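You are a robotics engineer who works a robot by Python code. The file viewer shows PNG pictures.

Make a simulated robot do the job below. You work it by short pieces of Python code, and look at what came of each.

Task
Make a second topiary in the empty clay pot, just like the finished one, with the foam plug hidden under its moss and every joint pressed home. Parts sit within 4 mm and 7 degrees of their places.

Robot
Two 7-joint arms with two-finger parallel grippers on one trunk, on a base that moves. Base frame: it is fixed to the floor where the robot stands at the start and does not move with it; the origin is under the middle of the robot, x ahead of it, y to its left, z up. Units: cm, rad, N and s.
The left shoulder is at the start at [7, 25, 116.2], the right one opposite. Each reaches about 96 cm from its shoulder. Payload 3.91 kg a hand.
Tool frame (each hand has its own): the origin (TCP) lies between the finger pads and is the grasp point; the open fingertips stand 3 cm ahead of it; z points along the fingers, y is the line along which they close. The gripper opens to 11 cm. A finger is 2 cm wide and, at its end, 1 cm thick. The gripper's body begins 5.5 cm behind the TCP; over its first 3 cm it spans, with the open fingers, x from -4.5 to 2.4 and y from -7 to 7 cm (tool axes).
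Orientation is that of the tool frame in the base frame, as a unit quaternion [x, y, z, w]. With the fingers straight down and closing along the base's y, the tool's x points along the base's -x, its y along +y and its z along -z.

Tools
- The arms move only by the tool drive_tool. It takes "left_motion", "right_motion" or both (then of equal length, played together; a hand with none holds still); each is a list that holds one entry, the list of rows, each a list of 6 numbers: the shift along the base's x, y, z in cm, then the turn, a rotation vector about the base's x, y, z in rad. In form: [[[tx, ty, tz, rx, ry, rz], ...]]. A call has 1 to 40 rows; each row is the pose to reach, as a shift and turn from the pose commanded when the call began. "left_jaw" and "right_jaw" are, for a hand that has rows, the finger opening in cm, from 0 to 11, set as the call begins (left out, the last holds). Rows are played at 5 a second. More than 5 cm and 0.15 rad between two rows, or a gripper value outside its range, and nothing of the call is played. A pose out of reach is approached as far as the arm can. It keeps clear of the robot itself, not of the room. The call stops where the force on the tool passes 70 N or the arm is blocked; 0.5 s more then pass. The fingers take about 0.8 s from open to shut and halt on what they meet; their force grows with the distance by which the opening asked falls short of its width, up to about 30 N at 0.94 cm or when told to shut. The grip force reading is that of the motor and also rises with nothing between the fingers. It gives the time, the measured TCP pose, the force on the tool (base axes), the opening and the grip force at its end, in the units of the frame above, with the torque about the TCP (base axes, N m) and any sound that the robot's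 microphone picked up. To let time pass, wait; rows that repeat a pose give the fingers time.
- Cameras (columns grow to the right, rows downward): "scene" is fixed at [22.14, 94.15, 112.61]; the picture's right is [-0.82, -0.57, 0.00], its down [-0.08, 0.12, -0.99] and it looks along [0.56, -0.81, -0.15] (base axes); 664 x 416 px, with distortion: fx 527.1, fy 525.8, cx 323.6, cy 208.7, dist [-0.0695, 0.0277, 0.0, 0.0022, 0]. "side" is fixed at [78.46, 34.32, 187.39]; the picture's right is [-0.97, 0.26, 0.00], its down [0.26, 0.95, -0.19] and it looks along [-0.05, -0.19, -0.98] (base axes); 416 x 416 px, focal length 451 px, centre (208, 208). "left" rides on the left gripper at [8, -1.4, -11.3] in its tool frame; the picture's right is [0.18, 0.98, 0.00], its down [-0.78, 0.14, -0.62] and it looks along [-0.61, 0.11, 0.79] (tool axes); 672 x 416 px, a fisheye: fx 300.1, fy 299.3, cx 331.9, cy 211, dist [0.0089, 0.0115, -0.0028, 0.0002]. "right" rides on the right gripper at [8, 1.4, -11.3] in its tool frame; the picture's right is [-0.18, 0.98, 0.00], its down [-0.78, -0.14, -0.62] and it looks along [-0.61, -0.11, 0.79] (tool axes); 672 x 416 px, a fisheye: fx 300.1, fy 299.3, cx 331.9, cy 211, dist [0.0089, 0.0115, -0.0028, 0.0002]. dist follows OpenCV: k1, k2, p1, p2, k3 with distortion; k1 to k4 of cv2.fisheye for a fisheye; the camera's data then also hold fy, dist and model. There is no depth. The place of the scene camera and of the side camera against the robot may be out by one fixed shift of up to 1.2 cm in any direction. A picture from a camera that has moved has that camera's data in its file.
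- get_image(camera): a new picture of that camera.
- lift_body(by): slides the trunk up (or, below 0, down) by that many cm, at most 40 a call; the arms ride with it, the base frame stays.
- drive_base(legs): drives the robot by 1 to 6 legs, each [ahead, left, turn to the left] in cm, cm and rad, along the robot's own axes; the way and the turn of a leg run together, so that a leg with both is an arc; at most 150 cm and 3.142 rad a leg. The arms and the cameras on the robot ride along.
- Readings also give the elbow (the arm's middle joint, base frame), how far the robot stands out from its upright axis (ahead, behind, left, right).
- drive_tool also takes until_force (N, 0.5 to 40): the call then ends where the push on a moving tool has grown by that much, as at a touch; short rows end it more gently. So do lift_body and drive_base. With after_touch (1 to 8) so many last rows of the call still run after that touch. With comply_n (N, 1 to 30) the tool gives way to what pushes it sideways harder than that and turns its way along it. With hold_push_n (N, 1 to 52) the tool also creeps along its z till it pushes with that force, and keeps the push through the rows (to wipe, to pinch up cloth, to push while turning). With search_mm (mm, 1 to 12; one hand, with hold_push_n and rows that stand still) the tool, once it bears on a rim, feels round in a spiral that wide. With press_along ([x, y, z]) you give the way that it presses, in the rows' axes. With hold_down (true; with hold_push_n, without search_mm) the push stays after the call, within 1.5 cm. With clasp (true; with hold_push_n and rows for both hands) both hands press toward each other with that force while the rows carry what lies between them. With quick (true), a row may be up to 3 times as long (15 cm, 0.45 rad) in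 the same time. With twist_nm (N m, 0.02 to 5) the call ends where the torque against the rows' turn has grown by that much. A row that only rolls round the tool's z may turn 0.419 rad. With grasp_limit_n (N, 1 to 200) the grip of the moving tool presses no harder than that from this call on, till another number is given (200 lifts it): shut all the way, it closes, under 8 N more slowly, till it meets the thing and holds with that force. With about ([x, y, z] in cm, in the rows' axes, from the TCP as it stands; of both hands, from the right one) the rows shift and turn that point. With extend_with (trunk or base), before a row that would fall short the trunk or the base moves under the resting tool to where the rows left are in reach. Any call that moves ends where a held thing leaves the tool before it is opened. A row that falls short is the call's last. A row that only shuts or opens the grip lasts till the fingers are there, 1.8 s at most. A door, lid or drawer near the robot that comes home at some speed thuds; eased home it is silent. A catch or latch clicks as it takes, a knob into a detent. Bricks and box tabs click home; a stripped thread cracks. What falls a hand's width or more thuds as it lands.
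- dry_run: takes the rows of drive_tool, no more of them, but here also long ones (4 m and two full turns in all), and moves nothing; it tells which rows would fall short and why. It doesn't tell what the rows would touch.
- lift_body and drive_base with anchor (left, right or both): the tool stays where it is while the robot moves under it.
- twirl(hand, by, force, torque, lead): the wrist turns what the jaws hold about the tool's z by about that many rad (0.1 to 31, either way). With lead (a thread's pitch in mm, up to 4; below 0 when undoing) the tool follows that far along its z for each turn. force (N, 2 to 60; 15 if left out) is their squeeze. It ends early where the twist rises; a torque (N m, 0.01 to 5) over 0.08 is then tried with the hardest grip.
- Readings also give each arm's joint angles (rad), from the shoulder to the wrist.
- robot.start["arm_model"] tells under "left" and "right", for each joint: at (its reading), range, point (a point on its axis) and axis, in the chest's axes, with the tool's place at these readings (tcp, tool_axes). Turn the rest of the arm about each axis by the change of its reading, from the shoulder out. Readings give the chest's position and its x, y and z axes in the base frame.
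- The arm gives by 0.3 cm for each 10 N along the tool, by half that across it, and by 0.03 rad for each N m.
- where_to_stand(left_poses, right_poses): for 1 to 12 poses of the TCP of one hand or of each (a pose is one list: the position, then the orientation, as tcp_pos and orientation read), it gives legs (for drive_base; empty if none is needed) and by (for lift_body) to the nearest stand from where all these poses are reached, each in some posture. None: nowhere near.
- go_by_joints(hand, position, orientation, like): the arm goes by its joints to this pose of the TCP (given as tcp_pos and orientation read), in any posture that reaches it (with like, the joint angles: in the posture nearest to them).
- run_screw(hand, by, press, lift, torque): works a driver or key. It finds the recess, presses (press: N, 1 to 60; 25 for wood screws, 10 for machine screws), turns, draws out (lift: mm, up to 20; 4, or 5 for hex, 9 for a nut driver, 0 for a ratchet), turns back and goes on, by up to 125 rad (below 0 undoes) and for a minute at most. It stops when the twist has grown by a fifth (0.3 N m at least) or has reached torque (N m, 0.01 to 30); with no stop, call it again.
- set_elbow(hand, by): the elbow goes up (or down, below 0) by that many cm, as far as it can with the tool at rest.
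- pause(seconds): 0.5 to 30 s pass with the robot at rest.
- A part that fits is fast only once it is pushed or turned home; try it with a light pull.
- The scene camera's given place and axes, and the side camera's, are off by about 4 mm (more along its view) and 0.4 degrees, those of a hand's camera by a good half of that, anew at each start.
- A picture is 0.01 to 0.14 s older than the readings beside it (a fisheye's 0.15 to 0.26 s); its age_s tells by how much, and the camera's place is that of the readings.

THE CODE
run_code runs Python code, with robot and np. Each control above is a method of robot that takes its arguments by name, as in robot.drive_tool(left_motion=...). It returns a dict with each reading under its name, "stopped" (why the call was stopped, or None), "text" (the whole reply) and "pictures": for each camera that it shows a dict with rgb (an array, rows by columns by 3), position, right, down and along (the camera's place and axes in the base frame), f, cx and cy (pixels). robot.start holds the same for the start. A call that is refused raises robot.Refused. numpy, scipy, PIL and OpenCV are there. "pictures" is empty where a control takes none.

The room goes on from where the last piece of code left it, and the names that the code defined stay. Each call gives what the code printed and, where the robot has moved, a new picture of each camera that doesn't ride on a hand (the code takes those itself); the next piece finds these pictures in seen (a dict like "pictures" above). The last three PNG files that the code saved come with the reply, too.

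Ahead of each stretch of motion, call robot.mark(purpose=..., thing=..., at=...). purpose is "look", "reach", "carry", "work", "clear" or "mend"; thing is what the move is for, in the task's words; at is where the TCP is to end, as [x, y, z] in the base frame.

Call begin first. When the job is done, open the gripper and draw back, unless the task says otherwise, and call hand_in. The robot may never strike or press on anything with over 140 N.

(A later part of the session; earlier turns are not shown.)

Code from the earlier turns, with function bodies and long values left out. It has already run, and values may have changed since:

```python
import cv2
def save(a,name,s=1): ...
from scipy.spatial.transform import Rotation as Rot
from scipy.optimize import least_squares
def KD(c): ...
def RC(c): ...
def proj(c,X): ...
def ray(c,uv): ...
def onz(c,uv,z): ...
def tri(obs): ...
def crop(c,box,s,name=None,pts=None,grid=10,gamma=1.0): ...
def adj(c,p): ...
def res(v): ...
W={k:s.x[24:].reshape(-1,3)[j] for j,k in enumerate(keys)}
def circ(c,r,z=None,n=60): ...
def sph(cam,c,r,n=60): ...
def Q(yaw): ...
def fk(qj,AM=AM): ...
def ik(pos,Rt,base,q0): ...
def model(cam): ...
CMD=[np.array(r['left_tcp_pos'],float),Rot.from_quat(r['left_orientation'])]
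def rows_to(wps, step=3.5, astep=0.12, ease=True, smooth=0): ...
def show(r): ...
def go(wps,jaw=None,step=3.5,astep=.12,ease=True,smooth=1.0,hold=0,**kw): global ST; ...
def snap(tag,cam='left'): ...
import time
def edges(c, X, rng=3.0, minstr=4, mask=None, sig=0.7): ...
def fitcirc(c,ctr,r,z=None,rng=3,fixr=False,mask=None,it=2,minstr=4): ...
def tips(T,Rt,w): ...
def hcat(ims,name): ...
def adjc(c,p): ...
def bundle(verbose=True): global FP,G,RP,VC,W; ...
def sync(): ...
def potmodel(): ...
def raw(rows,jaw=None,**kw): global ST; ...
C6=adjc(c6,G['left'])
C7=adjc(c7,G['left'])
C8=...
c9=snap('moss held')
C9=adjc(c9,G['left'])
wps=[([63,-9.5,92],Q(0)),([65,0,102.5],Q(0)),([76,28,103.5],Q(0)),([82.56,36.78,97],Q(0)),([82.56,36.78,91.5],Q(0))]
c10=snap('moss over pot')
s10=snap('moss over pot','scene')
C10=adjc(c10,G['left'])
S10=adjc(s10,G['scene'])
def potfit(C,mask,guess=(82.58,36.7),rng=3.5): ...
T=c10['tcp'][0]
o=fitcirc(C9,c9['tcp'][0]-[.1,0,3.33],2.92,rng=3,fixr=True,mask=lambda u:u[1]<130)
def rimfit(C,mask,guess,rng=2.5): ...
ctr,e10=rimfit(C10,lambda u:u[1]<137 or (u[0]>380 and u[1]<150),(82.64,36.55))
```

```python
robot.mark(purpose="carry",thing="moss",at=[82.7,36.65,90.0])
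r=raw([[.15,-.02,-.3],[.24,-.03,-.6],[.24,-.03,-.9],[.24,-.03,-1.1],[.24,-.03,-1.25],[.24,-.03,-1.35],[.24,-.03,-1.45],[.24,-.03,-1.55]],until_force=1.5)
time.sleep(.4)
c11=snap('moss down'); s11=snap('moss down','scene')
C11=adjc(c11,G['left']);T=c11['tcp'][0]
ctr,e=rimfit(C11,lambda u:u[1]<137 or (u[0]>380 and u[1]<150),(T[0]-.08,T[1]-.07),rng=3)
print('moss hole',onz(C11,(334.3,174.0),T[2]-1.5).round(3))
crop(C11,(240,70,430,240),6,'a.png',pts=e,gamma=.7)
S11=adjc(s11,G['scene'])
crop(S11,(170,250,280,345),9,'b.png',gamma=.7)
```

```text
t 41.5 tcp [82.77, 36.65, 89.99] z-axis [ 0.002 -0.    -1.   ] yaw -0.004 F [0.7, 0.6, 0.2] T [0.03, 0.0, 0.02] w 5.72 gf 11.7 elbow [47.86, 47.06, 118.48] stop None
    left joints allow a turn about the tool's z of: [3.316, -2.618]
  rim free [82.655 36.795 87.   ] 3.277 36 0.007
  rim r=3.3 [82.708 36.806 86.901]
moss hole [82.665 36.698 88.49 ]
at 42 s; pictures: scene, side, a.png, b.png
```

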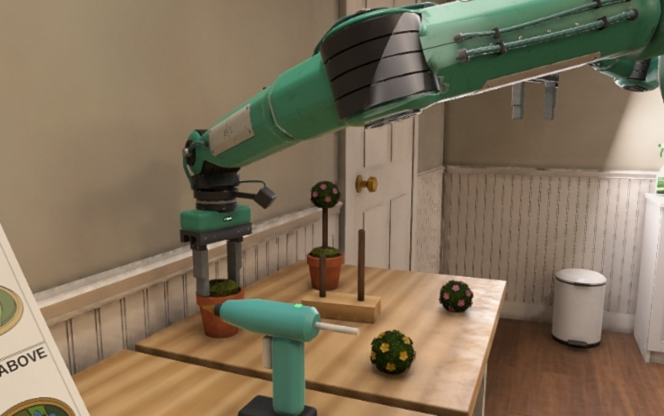

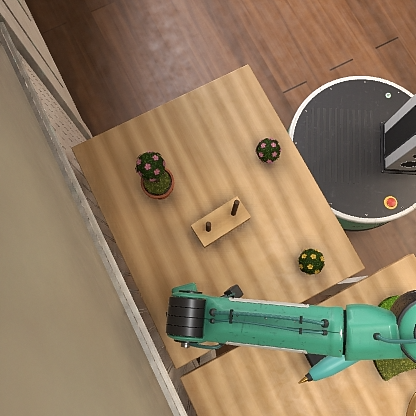

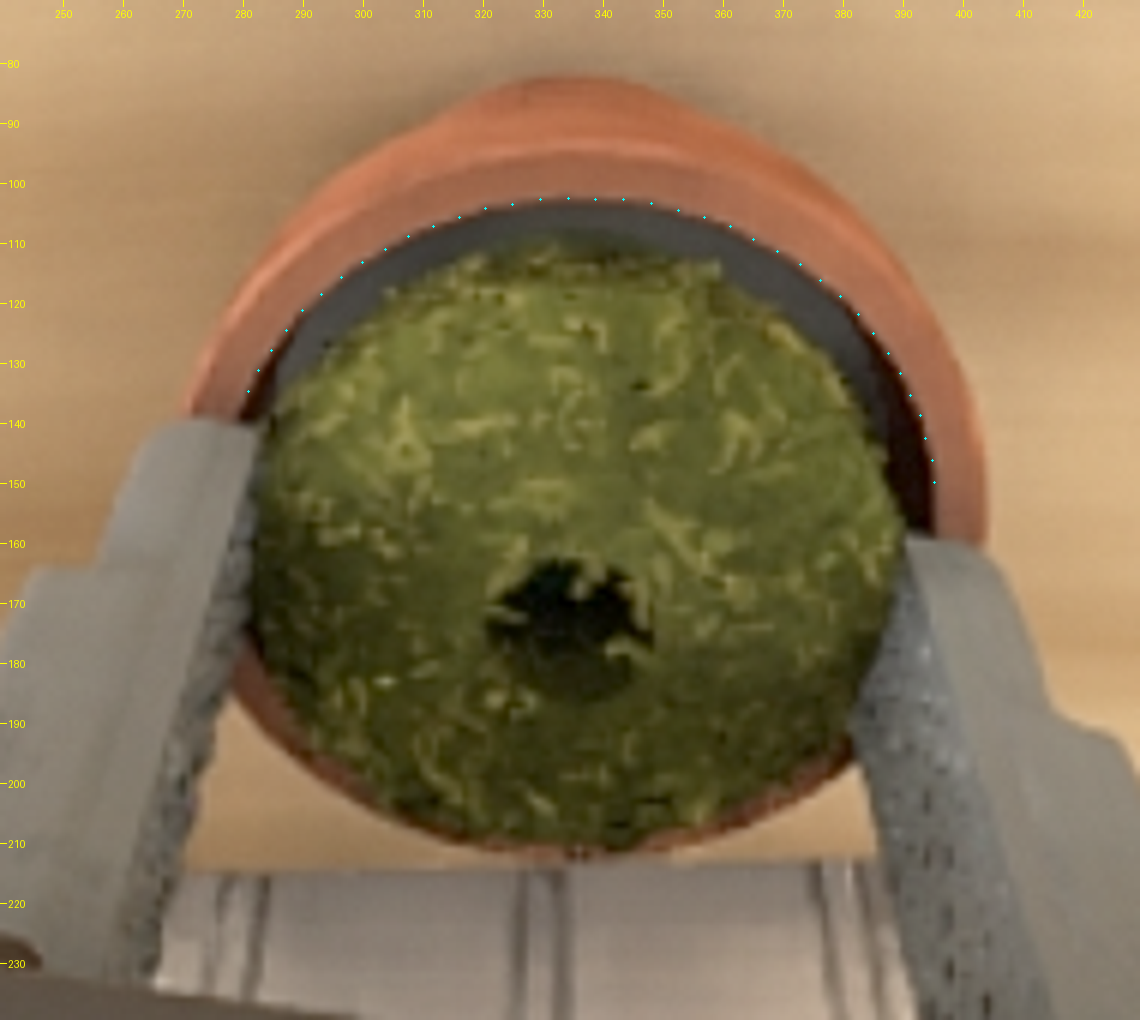

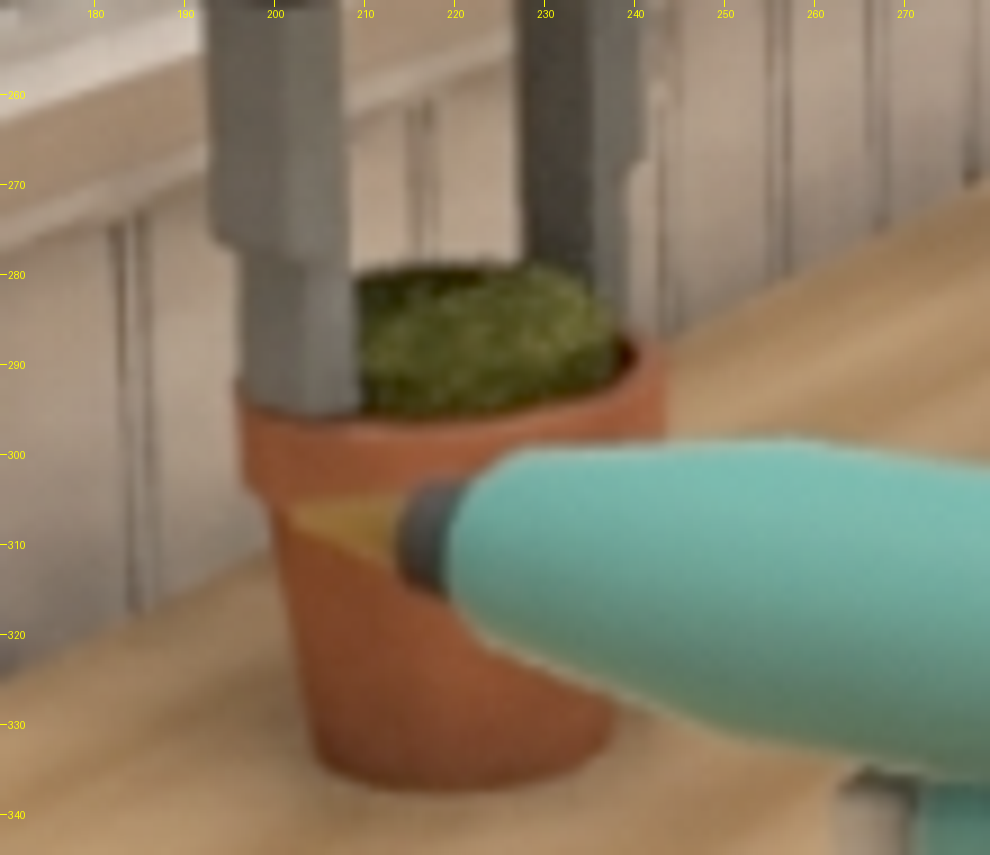

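```python
robot.mark(purpose="clear",thing="moss",at=[82.65,36.72,92.6])
r=raw([[0,.03,0]]*3+[[0,.03,.4],[-.05,.05,1.4],[-.08,.06,2.6]],jaw=6.5)
time.sleep(.4)
c12=snap('moss released'); s12=snap('moss released','scene')
C12=adjc(c12,G['left']);T=c12['tcp'][0]
ctr,e=rimfit(C12,lambda u:u[1]<135 or (u[0]>375 and u[1]<155),(T[0],T[1]),rng=3)
crop(C12,(240,70,430,240),6,'a.png',pts=np.vstack([e,proj(C12,circ(ctr,.72,88.45,24)),proj(C12,circ(ctr,2.9,87.65))]),gamma=.7)
S12=adjc(s12,G['scene'])
def mossm(p): return np.vstack([circ(p,3.75,p[2],40),circ(p,.72,p[2]+1.45,12)])
hcat([crop(S12,(185,260,255,310),10,gamma=.7,pts=proj(S12,mossm(W['pot']))),crop(S12,(297,235,353,275),12,gamma=.7,pts=proj(S12,mossm(W['pot0'])))],'b.png')
```

```text
t 43.5 tcp [82.73, 36.77, 92.56] z-axis [ 0.002 -0.002 -1.   ] yaw -0.004 F [1.0, 0.1, 0.9] T [0.0, -0.02, -0.02] w 6.5 gf 0.0 elbow [47.59, 47.71, 118.85] stop None
    left joints allow a turn about the tool's z of: [3.316, -2.618]
  rim free [82.679 36.677 87.   ] 3.315 46 0.008
  rim r=3.3 [82.643 36.67  87.079]
at 43 s; pictures: scene, side, a.png, b.png
```

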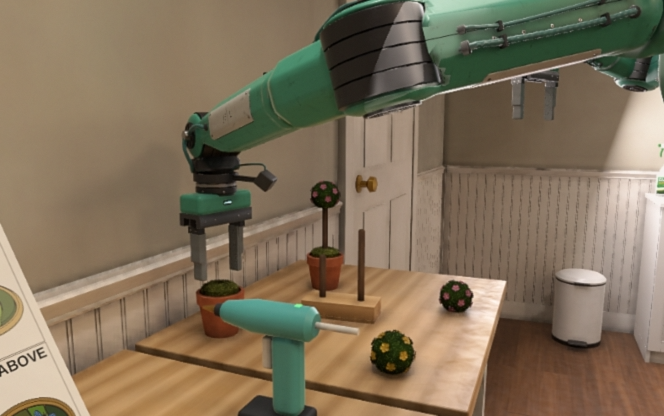

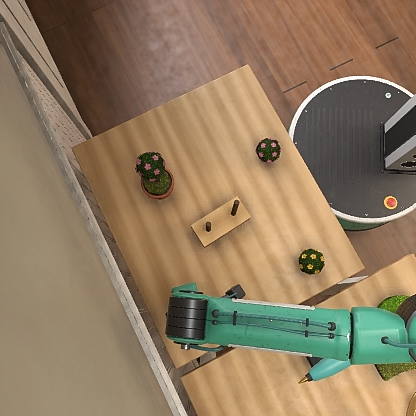

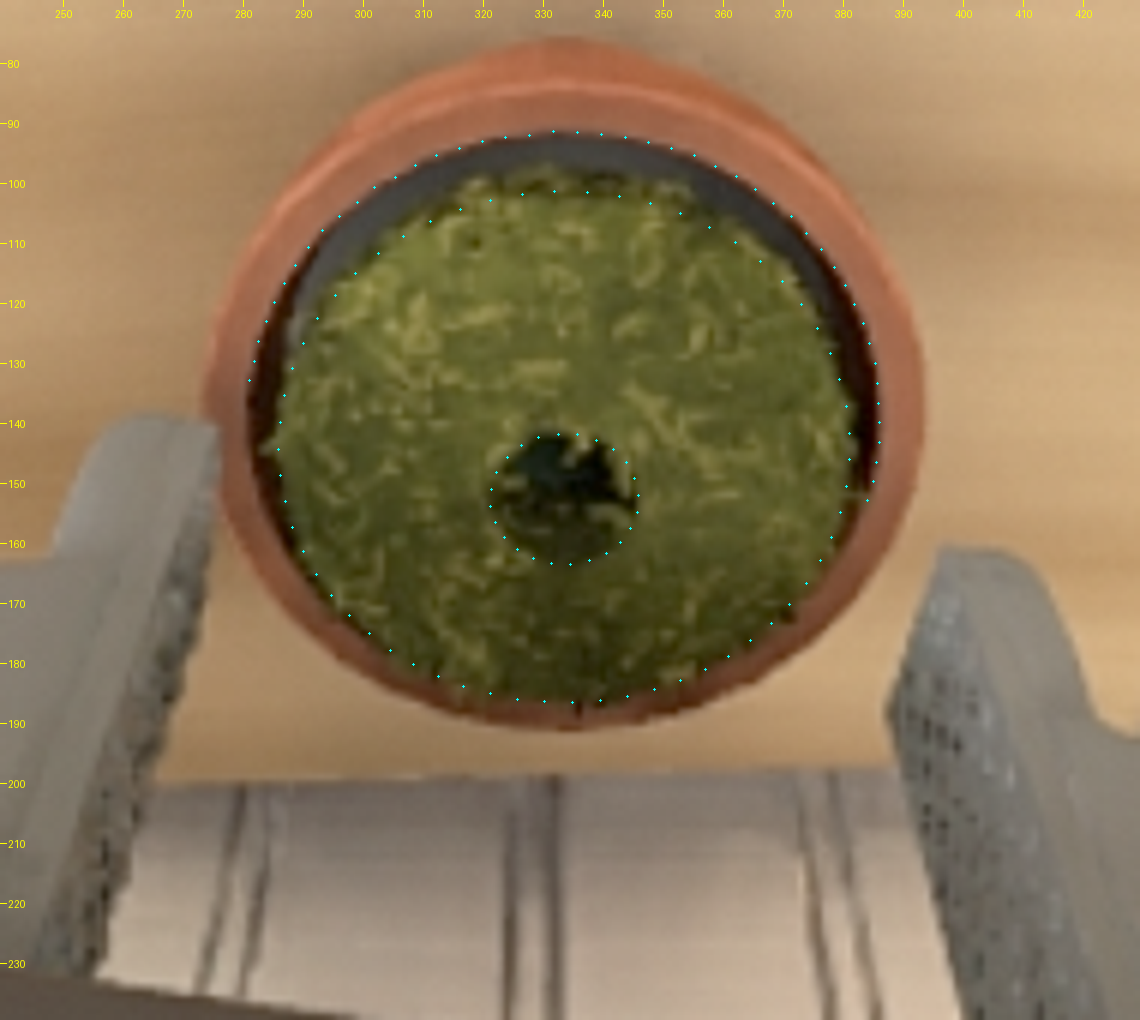

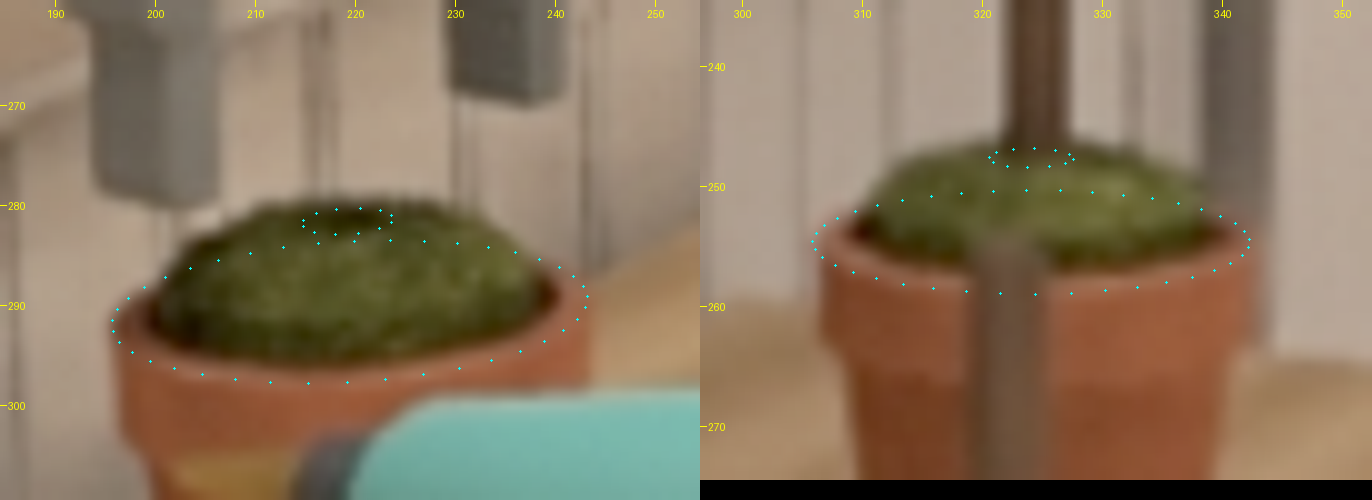

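```python
robot.mark(purpose="work",thing="moss",at=[82.66,36.72,91.4])
r=raw([[-.03,-.03,-.2],[-.05,-.05,-.4],[-.05,-.05,-.55],[-.05,-.05,-.7]]+[[-.05,-.05,-.7-.13*i] for i in range(1,8)],jaw=1.6,until_force=2.5)
r=raw([[0,0,0]]*6,hold_push_n=24)
```

```text
t 46.1 tcp [82.64, 36.51, 91.25] z-axis [ 0.     0.002 -1.   ] yaw -0.004 F [0.4, 0.7, 3.1] T [0.02, -0.06, -0.01] w 1.74 gf 0.2 elbow [48.0, 47.3, 118.9] stop stopped in row 11 (left hand): the force on the tool changed by as much as was asked; the commanded pose now lies on the row's line, as far along as the tool got
    left joints allow a turn about the tool's z of: [3.316, -2.618]
    stopped in row 11 (left hand): the force on the tool changed by as much as was asked; the commanded pose now lies on the row's line, as far along as the tool got
t 47.5 tcp [82.65, 36.51, 91.2] z-axis [ 0.002  0.002 -1.   ] yaw -0.004 F [-2.4, -0.4, 24.5] T [0.02, 0.1, -0.01] w 1.74 gf 0.2 elbow [47.86, 47.26, 118.56] stop None
    left_mean force: [-1.75, 0.58, 18.47]
    right_mean force: [0.21, -0.07, -0.18]
    left joints allow a turn about the tool's z of: [3.316, -2.618]
at 48 s; pictures: scene, side
```

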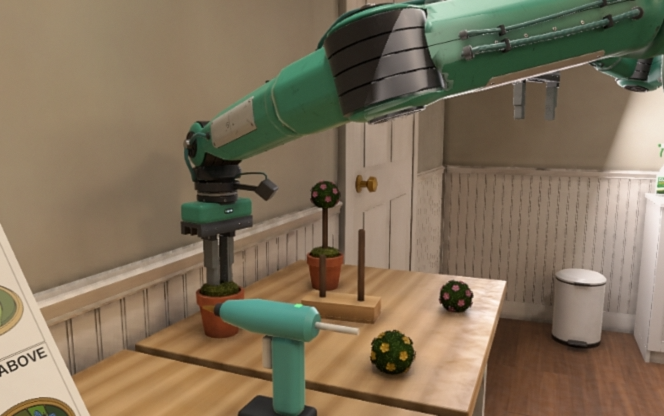

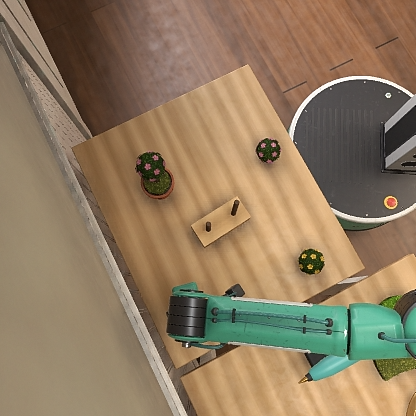

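```python
sync(); CMD[0]=CMD[0]-[0,0,1.2]
robot.mark(purpose="reach",thing="long stem",at=[67.92,17.4,92.0])
r=raw([[0,0,1.0],[0,0,2.6]])
wps=[([82,36,97],Q(0)),([73,24,103],Q(0)),([67.92,17.42,103],Q(0)),([67.92,17.42,99.5],Q(0))]
r=go(wps,jaw=3.5,step=3.8,smooth=1.2,hold=1)
time.sleep(.4)
c13=snap('prestem'); s13=snap('prestem','scene'); d13=snap('prestem','side')
C13=adjc(c13,G['left'])
def stemm(): return np.vstack([circ(W['longtop'],.56,n=20),circ(W['longbase'],.56,n=20),circ(W['shorttop'],.56,n=20),circ(W['shortbase'],.56,n=20)])
crop(C13,(270,50,420,240),6,'a.png',pts=proj(C13,stemm()),gamma=.7)
S13=adjc(s13,G['scene'])
crop(S13,(300,180,400,320),7,'b.png',gamma=.7,pts=proj(S13,tips(c13['tcp'][0],Rot.from_quat(c13['tcp'][1]).as_matrix(),c13['w'])))
crop(d13,(165,285,225,340),12,'c.png',gamma=.7)
```

```text
t 48.5 tcp [82.59, 36.78, 92.79] z-axis [-0.002  0.002 -1.   ] yaw -0.004 F [-0.4, 0.5, -1.3] T [0.01, -0.01, 0.0] w 1.74 gf 0.1 elbow [47.52, 47.81, 119.18] stop None
    left joints allow a turn about the tool's z of: [3.316, -2.618]
t 51.3 tcp [67.91, 17.29, 99.32] z-axis [ 0.004 -0.004 -1.   ] yaw -0.006 F [0.1, -0.2, -0.8] T [-0.02, -0.03, -0.02] w 3.58 gf 0.0 elbow [47.04, 48.2, 119.66] stop None
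    left joints allow a turn about the tool's z of: [4.014, -1.92]
at 51 s; pictures: scene, side, a.png, b.png, c.png
```

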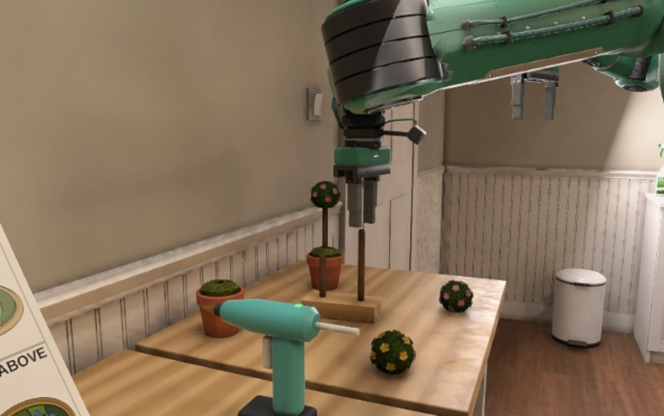

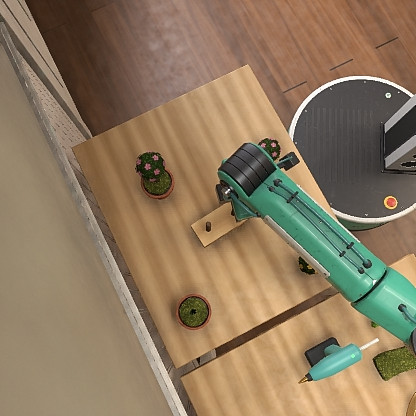

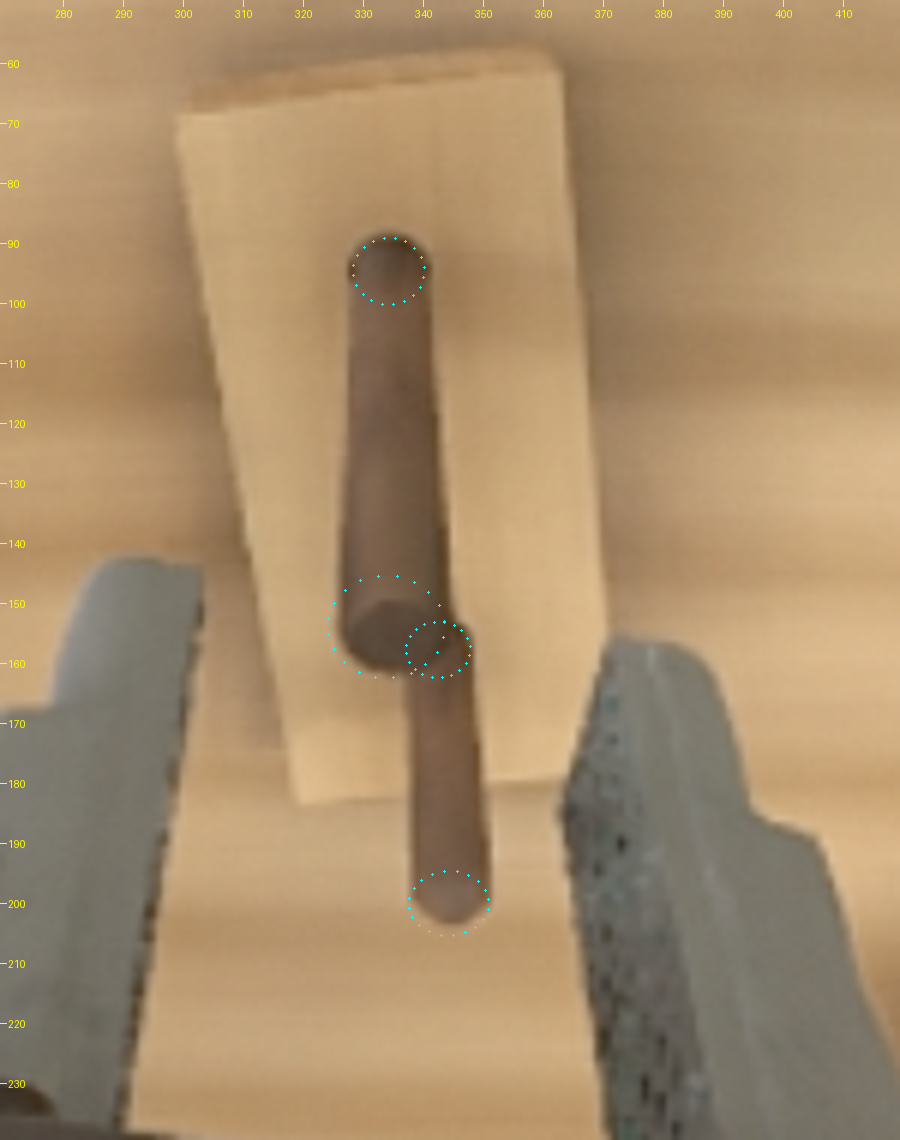

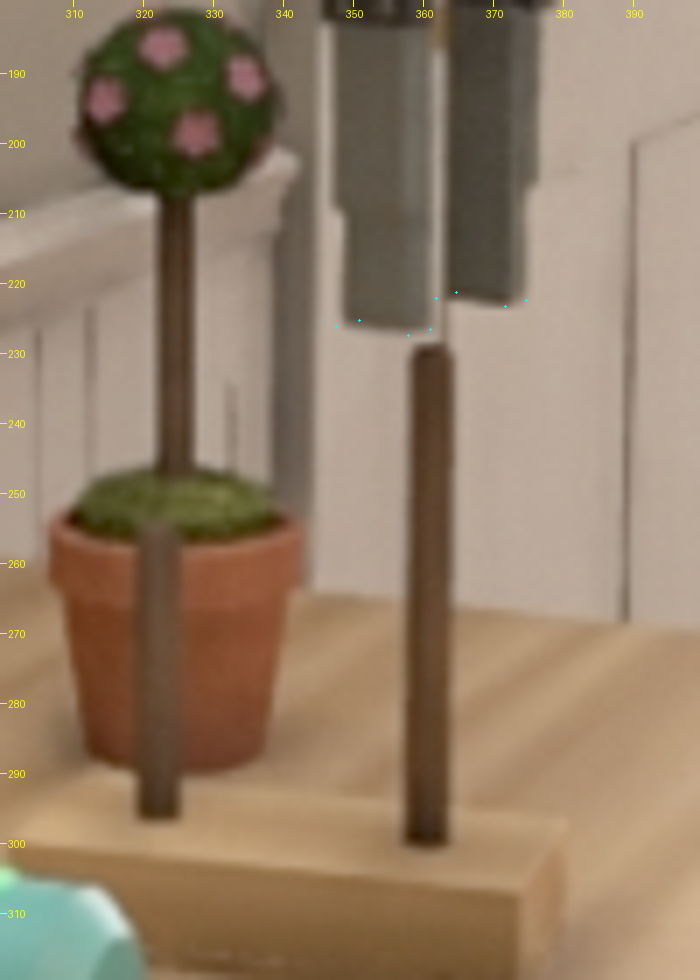

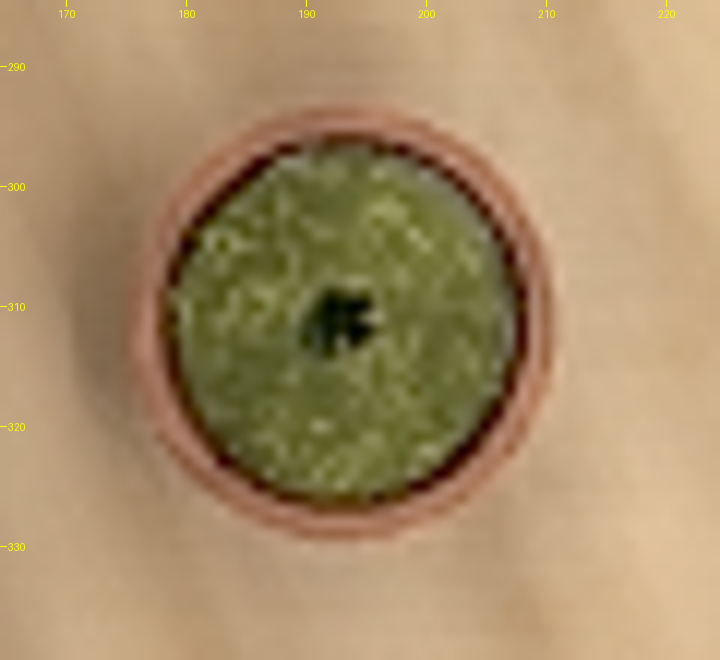

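```python
print(onz(C13,(334.4,94.2),83.0),onz(C13,(335.1,155.3),95.5))
robot.mark(purpose="reach",thing="long stem",at=[67.93,17.42,92.0])
r=raw([[0,.08,-1.0],[0,.14,-3],[0,.14,-5.2],[0,.14,-6.7],[0,.14,-7.3]])
r=raw([[0,0,0]],jaw=0,grasp_limit_n=200)
time.sleep(.4)
c14=snap('stem held'); s14=snap('stem held','scene')
C14=adjc(c14,G['left'])
crop(C14,(270,80,420,270),6,'a.png',pts=proj(C14,stemm()),gamma=.7)
S14=adjc(s14,G['scene'])
crop(S14,(300,200,400,330),7,'b.png',gamma=.7)
```

```text
[67.85522509 17.39993129 83.        ] [67.90654861 17.42952346 95.5       ]
t 52.6 tcp [68.04, 17.34, 91.99] z-axis [ 0.004 -0.006 -1.   ] yaw -0.006 F [0.5, -0.4, -0.7] T [-0.01, -0.02, 0.01] w 3.58 gf 0.1 elbow [46.99, 47.72, 117.58] stop None
    left joints allow a turn about the tool's z of: [4.014, -1.92]
t 53.4 tcp [67.85, 17.37, 91.98] z-axis [ 0.004 -0.006 -1.   ] yaw -0.006 F [-0.4, 0.8, -0.5] T [0.04, -0.04, 0.0] w 1.11 gf 30.5 elbow [46.89, 47.6, 117.9] stop None
    left_mean force: [-0.12, -0.01, 0.08]
    right_mean force: [-0.09, -0.31, 0.27]
    left joints allow a turn about the tool's z of: [4.014, -1.92]
at 53 s; pictures: scene, side, a.png, b.png
```

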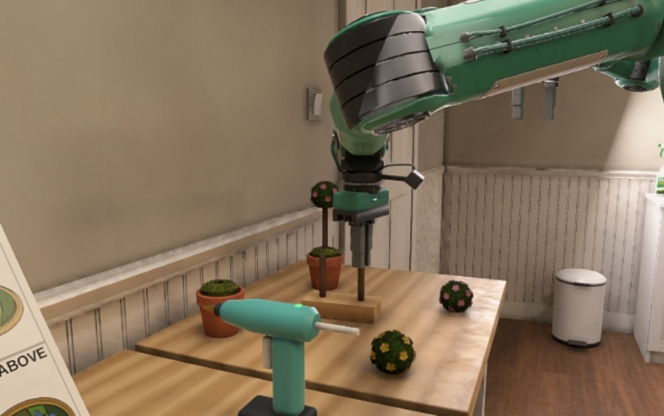

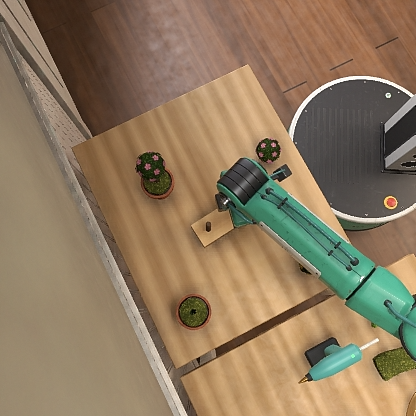

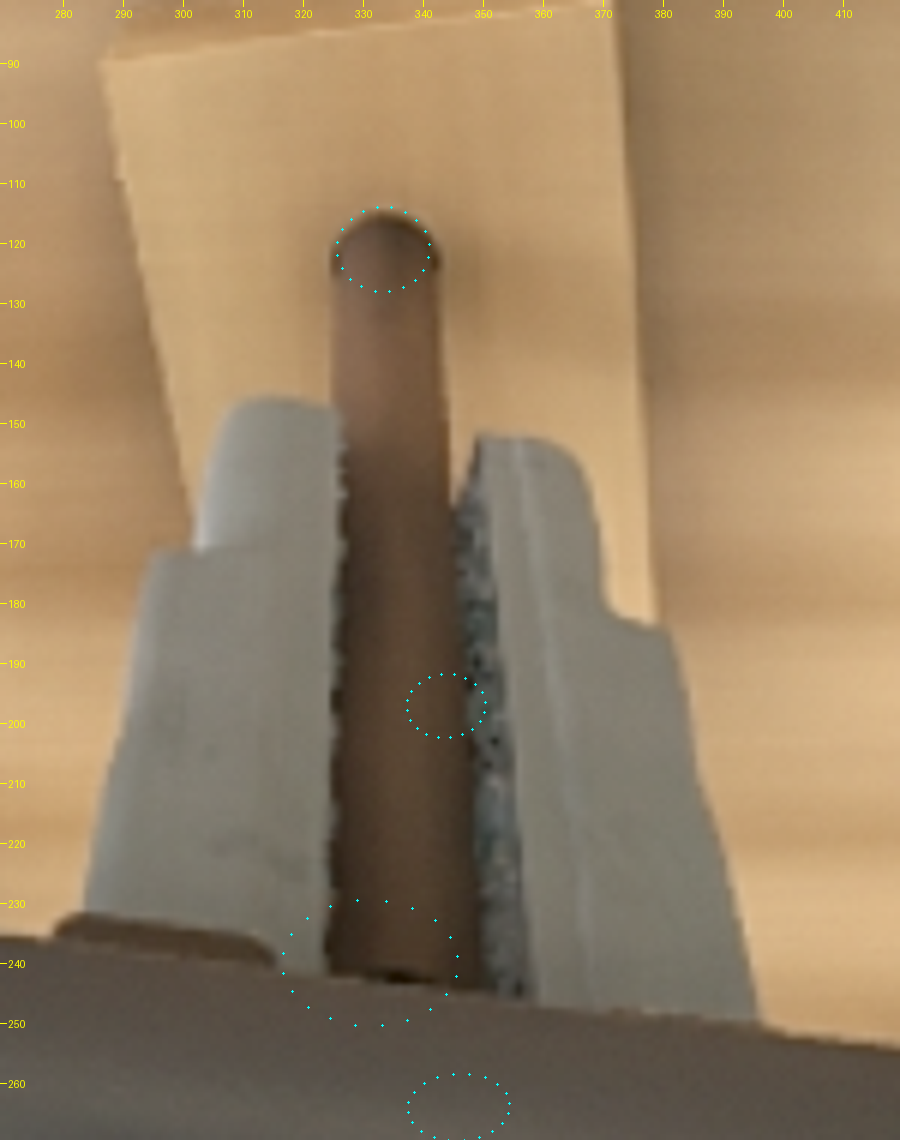

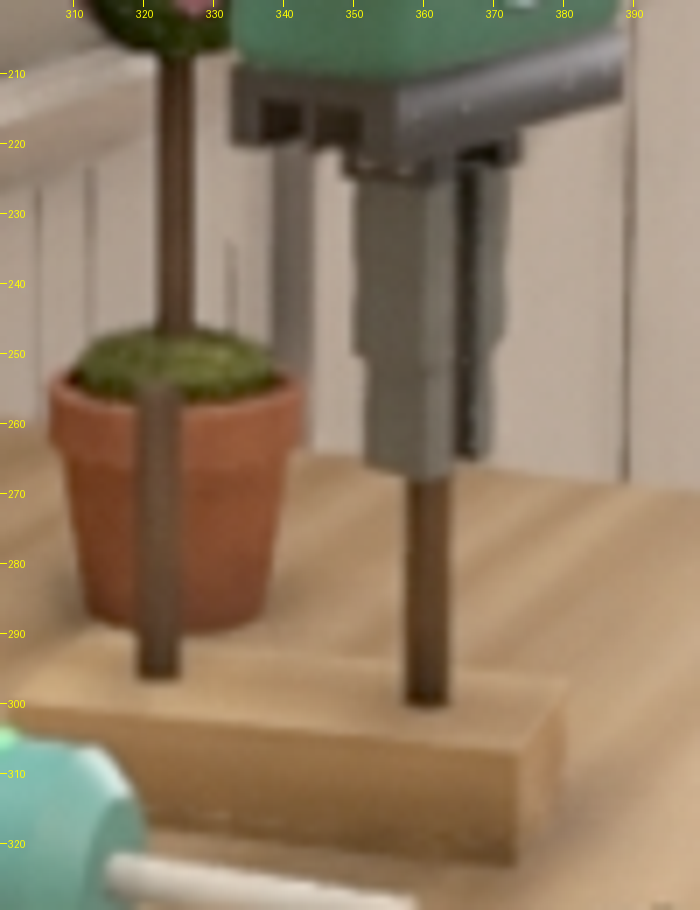

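```python
sync(); CMD[0]=np.array([67.94,17.37,91.99]); CMD[1]=Rot.from_rotvec(.5*(CMD[1]*Q(0).inv()).as_rotvec())*Q(0); Rk=CMD[1]
robot.mark(purpose="carry",thing="long stem",at=[82.63,36.72,101.2])
wps=[([67.94,17.37,99],Rk),([71,23,104],Q(0)),([82.63,36.72,104],Q(0)),([82.63,36.72,101.2],Q(0))]
rows=rows_to(wps,step=3.0,smooth=1.0); print(np.round(rows[:4],2))
r=go(wps,step=3.0,smooth=1.0,hold=1)
time.sleep(.4)
c15=snap('stem over pot'); s15=snap('stem over pot','scene')
C15=adjc(c15,G['left']);T=c15['tcp'][0]
ctr,e=rimfit(C15,lambda u:u[1]<110 or abs(u[0]-334)>16,(82.6,36.72),rng=3)
crop(C15,(275,50,395,170),9,'a.png',pts=np.vstack([e,proj(C15,circ(ctr,.72,88.4,24))]),gamma=.7)
S15=adjc(s15,G['scene'])
crop(S15,(180,200,260,310),10,'b.png',gamma=.7,pts=proj(S15,[[W['pot'][0],W['pot'][1],z] for z in range(87,100)]))
r15=snap('stem over pot','right'); save(r15['rgb'],'c.png',2)
```

```text
[[0.   0.   1.23 0.   0.   0.  ]
 [0.   0.   2.87 0.   0.   0.  ]
 [0.04 0.07 4.81 0.   0.   0.  ]
 [0.34 0.62 6.78 0.   0.   0.  ]]
t 57.0 tcp [82.69, 36.92, 101.28] z-axis [-0.     0.002 -1.   ] yaw 0.002 F [-0.2, 0.3, 0.3] T [-0.02, -0.02, -0.02] w 1.11 gf 29.9 elbow [47.11, 48.79, 121.62] stop None
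    left joints allow a turn about the tool's z of: [3.316, -2.618]
  rim free [82.389 36.59  87.   ] 3.283 77 0.012
  rim r=3.3 [82.429 36.596 86.866]
at 57 s; pictures: scene, side, a.png, b.png, c.png
```

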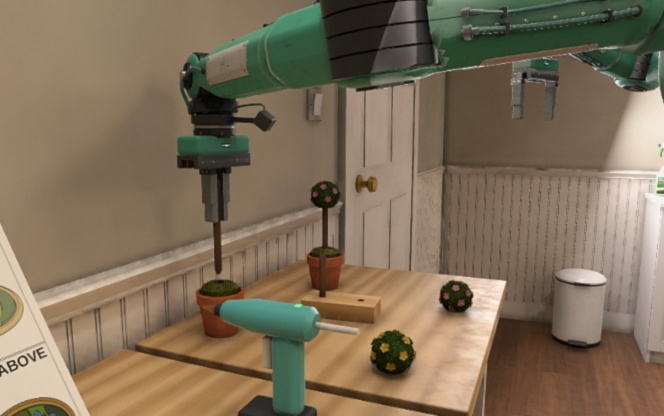

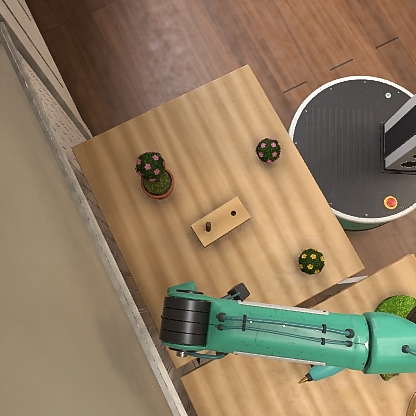

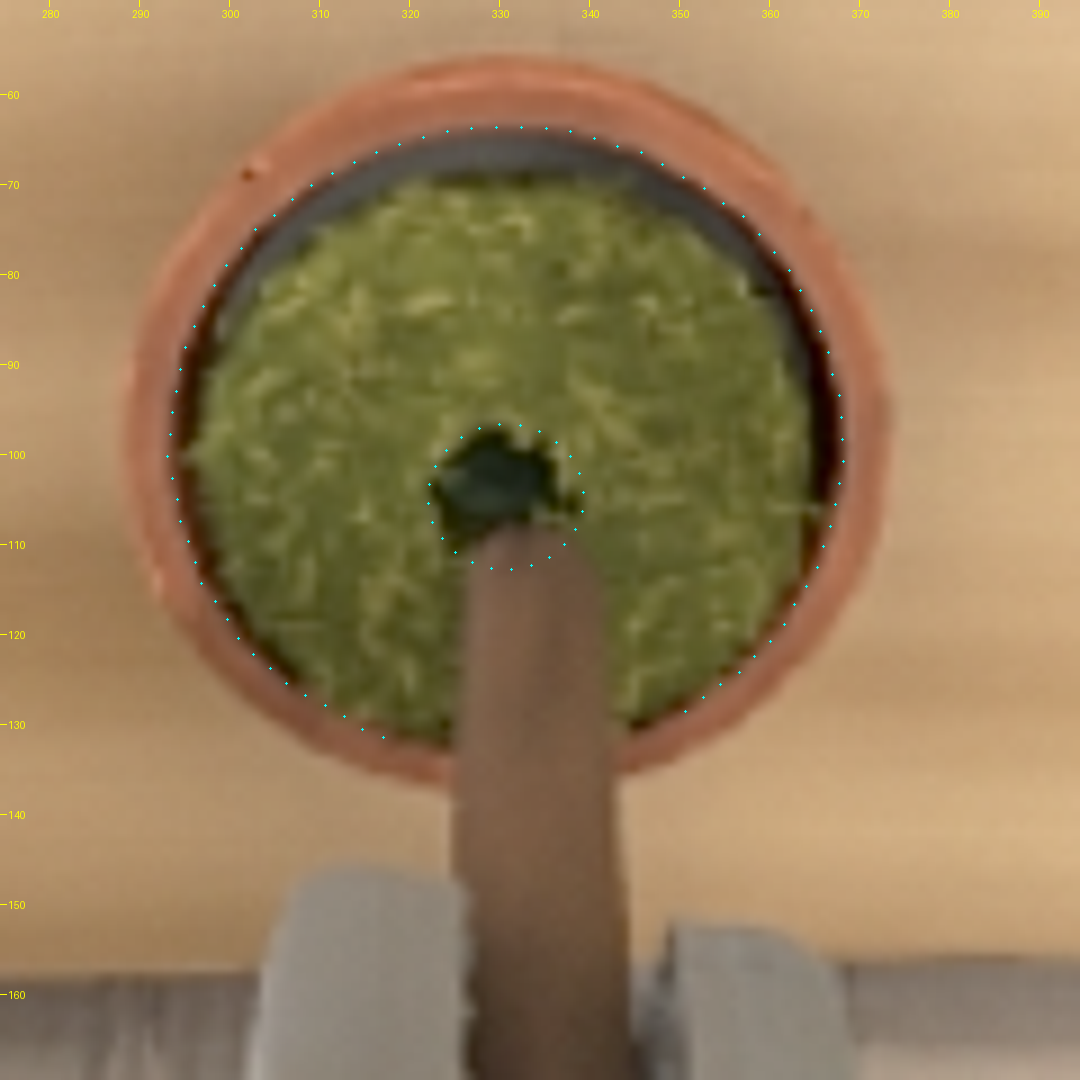

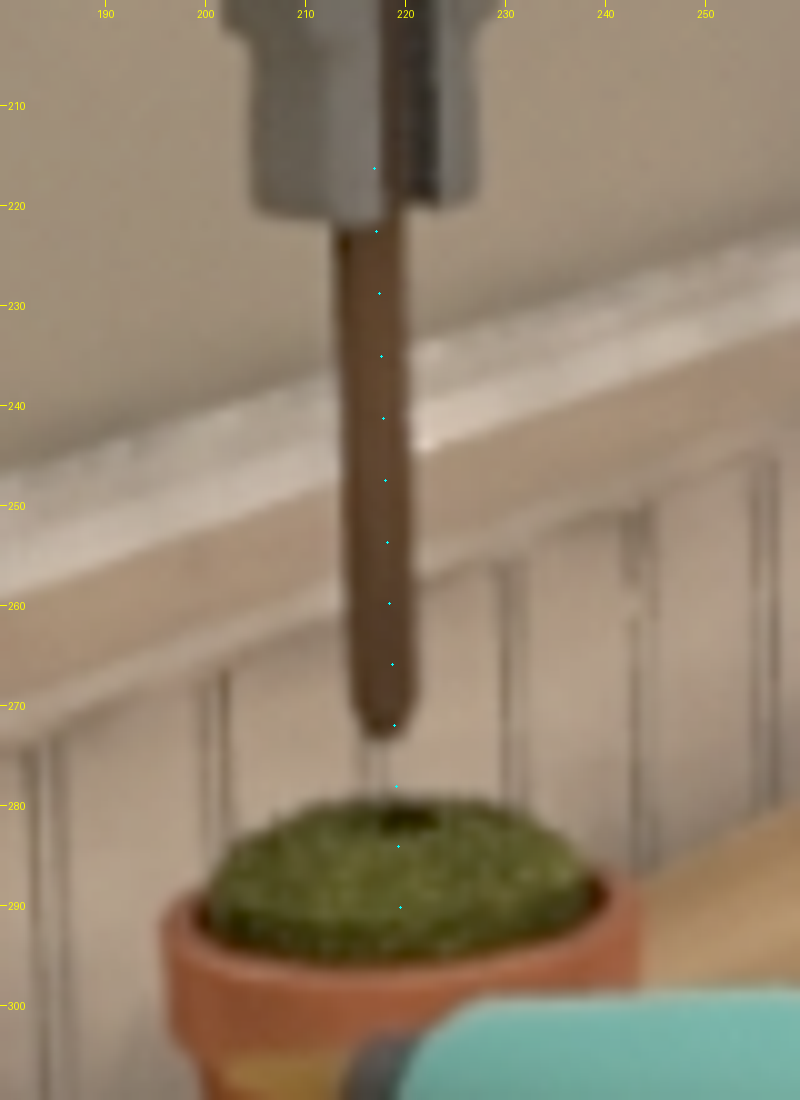

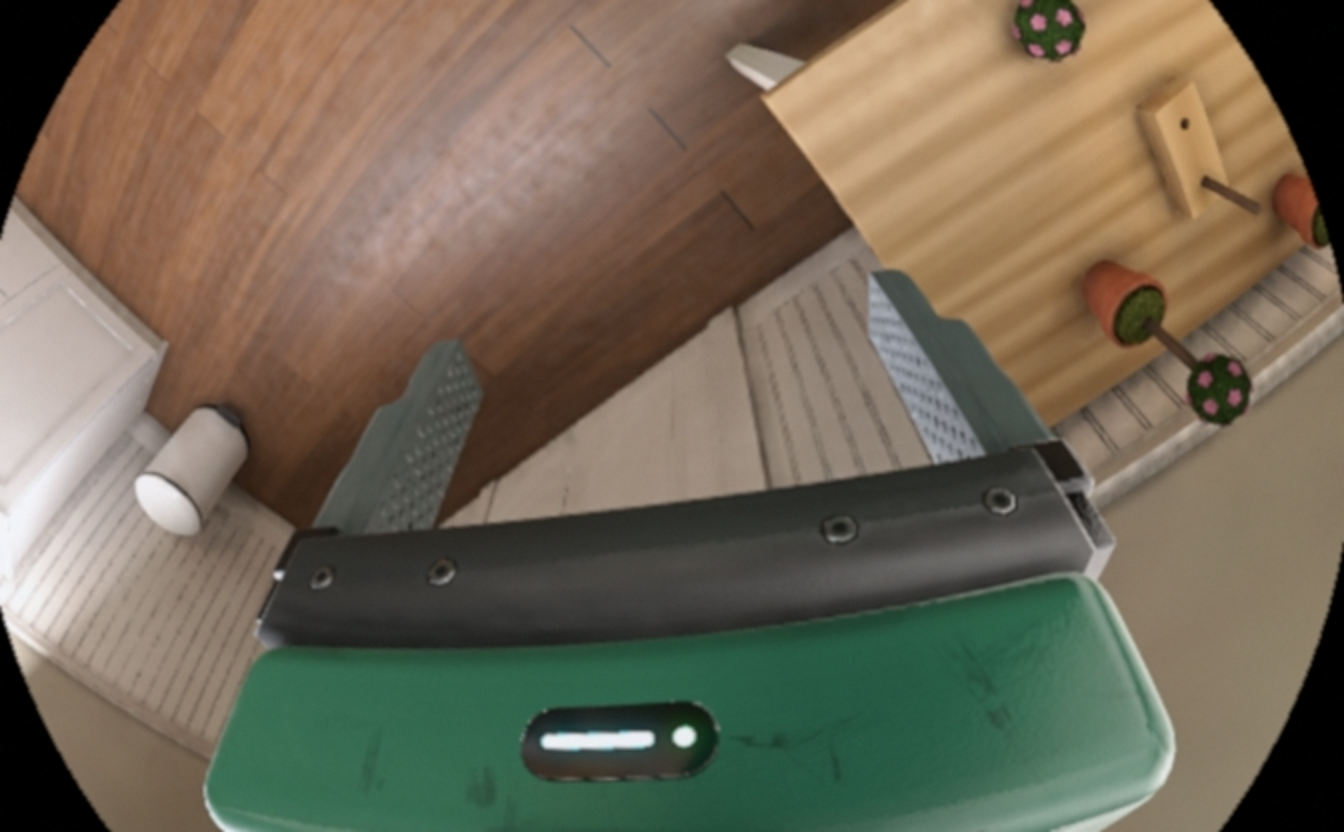

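```python
print(ctr,T)
for z in (90.3,90.6,90.9): print(z,(onz(C15,(333.7,114.8),z)-ctr).round(3))
print('from holder hole',(onz(C15,(333.8,122.6),T[2]-9.0)-ctr).round(3))
g=np.array(s15['rgb']).astype(float).sum(2)
for v in (228,250,258,264):
    row=g[v,208:228]; bg=(row[:3].mean()+row[-3:].mean())/2; fg=row.min(); w=np.clip((bg-row)/(bg-np.sort(row)[4]),0,1); w[w<.15]=0
    u=(w@np.arange(208,228))/w.sum(); ax=proj(S15,[[W['pot'][0],W['pot'][1],z] for z in np.arange(100,86,-.5)]); print(v,round(u,2),round(np.interp(v,ax[:,1],ax[:,0]),2))
```

```text
[82.38907029 36.58951533 87.        ] [ 82.69  36.92 101.28]
90.3 [0.17  0.277 3.3  ]
90.6 [0.064 0.256 3.6  ]
90.9 [-0.042  0.234  3.9  ]
from holder hole [0.065 0.255 5.28 ]
228 216.45 217.37
250 217.32 218.13
258 218.06 218.42
264 216.89 218.63
at 57 s; pictures: none, as the robot has not moved
```

```python
robot.mark(purpose="carry",thing="long stem",at=[82.63,36.69,95.0])
r=raw([[-.02,-.16,-.4],[-.03,-.23,-.8]]+[[-.03,-.23,-.8-.4*i] for i in range(1,17)],until_force=4)
time.sleep(.4)
c16=snap('stem in'); s16=snap('stem in','scene')
C16=adjc(c16,G['left']);T=c16['tcp'][0]
ctr,e=rimfit(C16,lambda u:u[1]<140,(82.6,36.72),rng=4)
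crop(C16,(265,60,405,270),5,'a.png',pts=np.vstack([e,proj(C16,circ(ctr,.72,88.4,24))]),gamma=.7)
S16=adjc(s16,G['scene'])
crop(S16,(180,200,260,345),7,'b.png',gamma=.7,pts=proj(S16,[[W['pot'][0],W['pot'][1],z] for z in range(87,100)]))
```

```text
t 60.9 tcp [82.68, 36.73, 95.24] z-axis [-0.     0.004 -1.   ] yaw 0.002 F [-0.5, -0.3, -0.2] T [0.08, 0.01, 0.02] w 1.11 gf 29.4 elbow [47.44, 48.25, 119.63] stop stopped in row 17 (left hand): the force on the tool changed by as much as was asked; the commanded pose now lies on the row's line, as far along as the tool got
    left joints allow a turn about the tool's z of: [3.316, -2.618]
    heard: snap
    stopped in row 17 (left hand): the force on the tool changed by as much as was asked; the commanded pose now lies on the row's line, as far along as the tool got
  rim free [82.599 36.656 87.   ] 3.308 54 0.009
  rim r=3.3 [82.579 36.652 87.05 ]
at 61 s; pictures: scene, side, a.png, b.png
```

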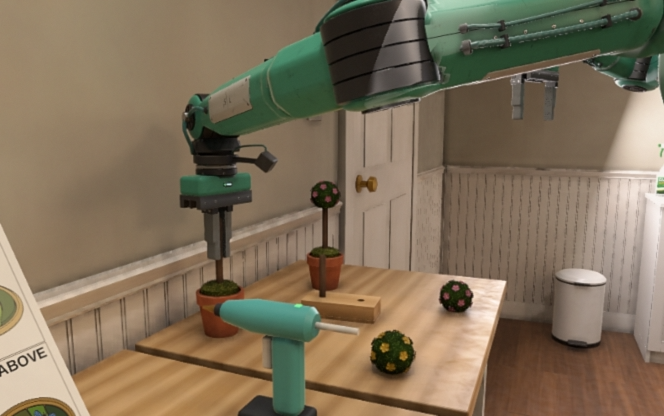

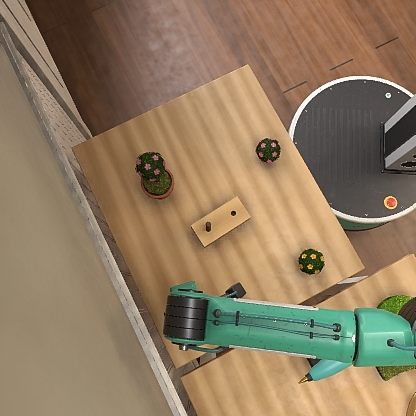

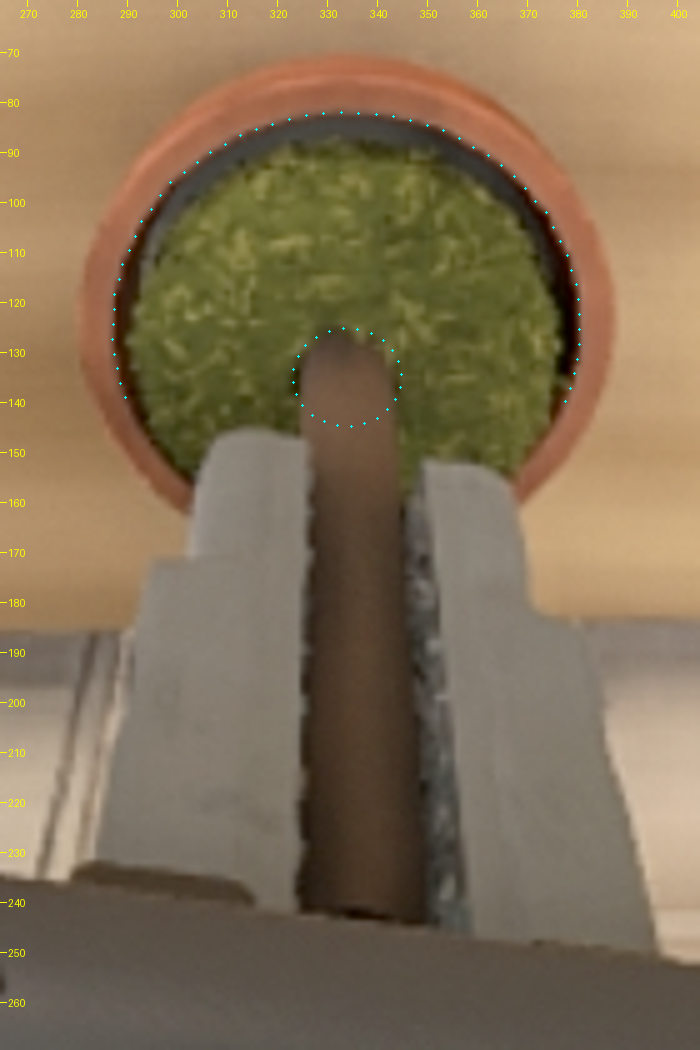

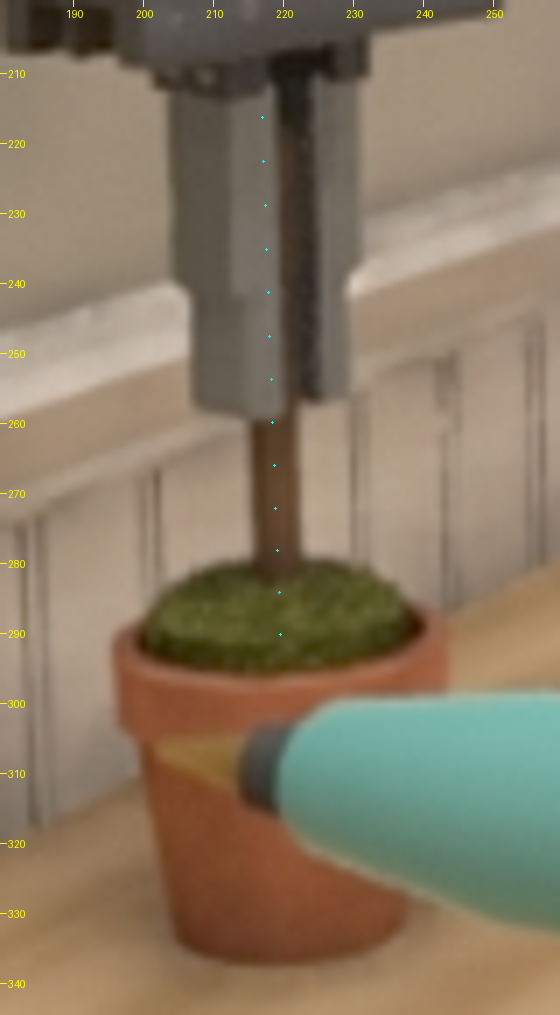

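```python
robot.mark(purpose="work",thing="long stem",at=[82.65,36.72,95.1])
r=raw([[0,0,-.15*i] for i in range(1,9)],until_force=16)
r=raw([[0,0,.1],[0,0,.2]]+[[0,0,.28]]*4)
time.sleep(.3)
c17=snap('stem pull'); s17=snap('stem pull','scene')
hcat([crop(s16,(180,200,260,345),7,gamma=.7),crop(s17,(180,200,260,345),7,gamma=.7)],'a.png')
def shift(a,b,box):
    x0,y0,x1,y1=box
    f=lambda c:cv2.cvtColor(np.array(c['rgb']).astype(np.uint8),cv2.COLOR_RGB2GRAY).astype(np.float32)
    M=np.array([[1,0,x0],[0,1,y0]],np.float32)
    cc,M=cv2.findTransformECC(f(a)[y0:y1,x0:x1],f(b),M,cv2.MOTION_TRANSLATION,(3,100,1e-6),None,1); return (M[:,2]-[x0,y0]).round(2),round(cc,3)
print('pot in scene',shift(s16,s17,(192,305,225,342)),'hand in scene',shift(s16,s17,(200,215,235,262)),'pot in hand cam',shift(c16,c17,(285,65,385,120)))
```

```text
t 62.8 tcp [82.69, 36.74, 95.24] z-axis [-0.     0.002 -1.   ] yaw 0.002 F [-0.7, 0.6, 1.1] T [0.0, 0.0, -0.01] w 1.11 gf 29.8 elbow [47.44, 48.25, 119.63] stop stopped in row 7 (left hand): the force on the tool changed by as much as was asked; the commanded pose now lies on the row's line, as far along as the tool got
    left joints allow a turn about the tool's z of: [3.316, -2.618]
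    stopped in row 7 (left hand): the force on the tool changed by as much as was asked; the commanded pose now lies on the row's line, as far along as the tool got
t 64.1 tcp [82.57, 36.6, 95.35] z-axis [-0.     0.002 -1.   ] yaw 0.002 F [-0.3, 0.0, -3.0] T [0.01, -0.02, 0.02] w 1.11 gf 30.1 elbow [47.23, 48.27, 119.63] stop None
    left_mean force: [-0.5, 0.19, -3.0]
    right_mean force: [0.04, 0.51, 0.03]
    left joints allow a turn about the tool's z of: [3.316, -2.618]
pot in scene (array([ 0.28, -0.15]), 0.991) hand in scene (array([ 0.57, -0.28]), 0.994) pot in hand cam (array([-0.05,  0.11]), 0.996)
at 64 s; pictures: scene, side, a.png
```

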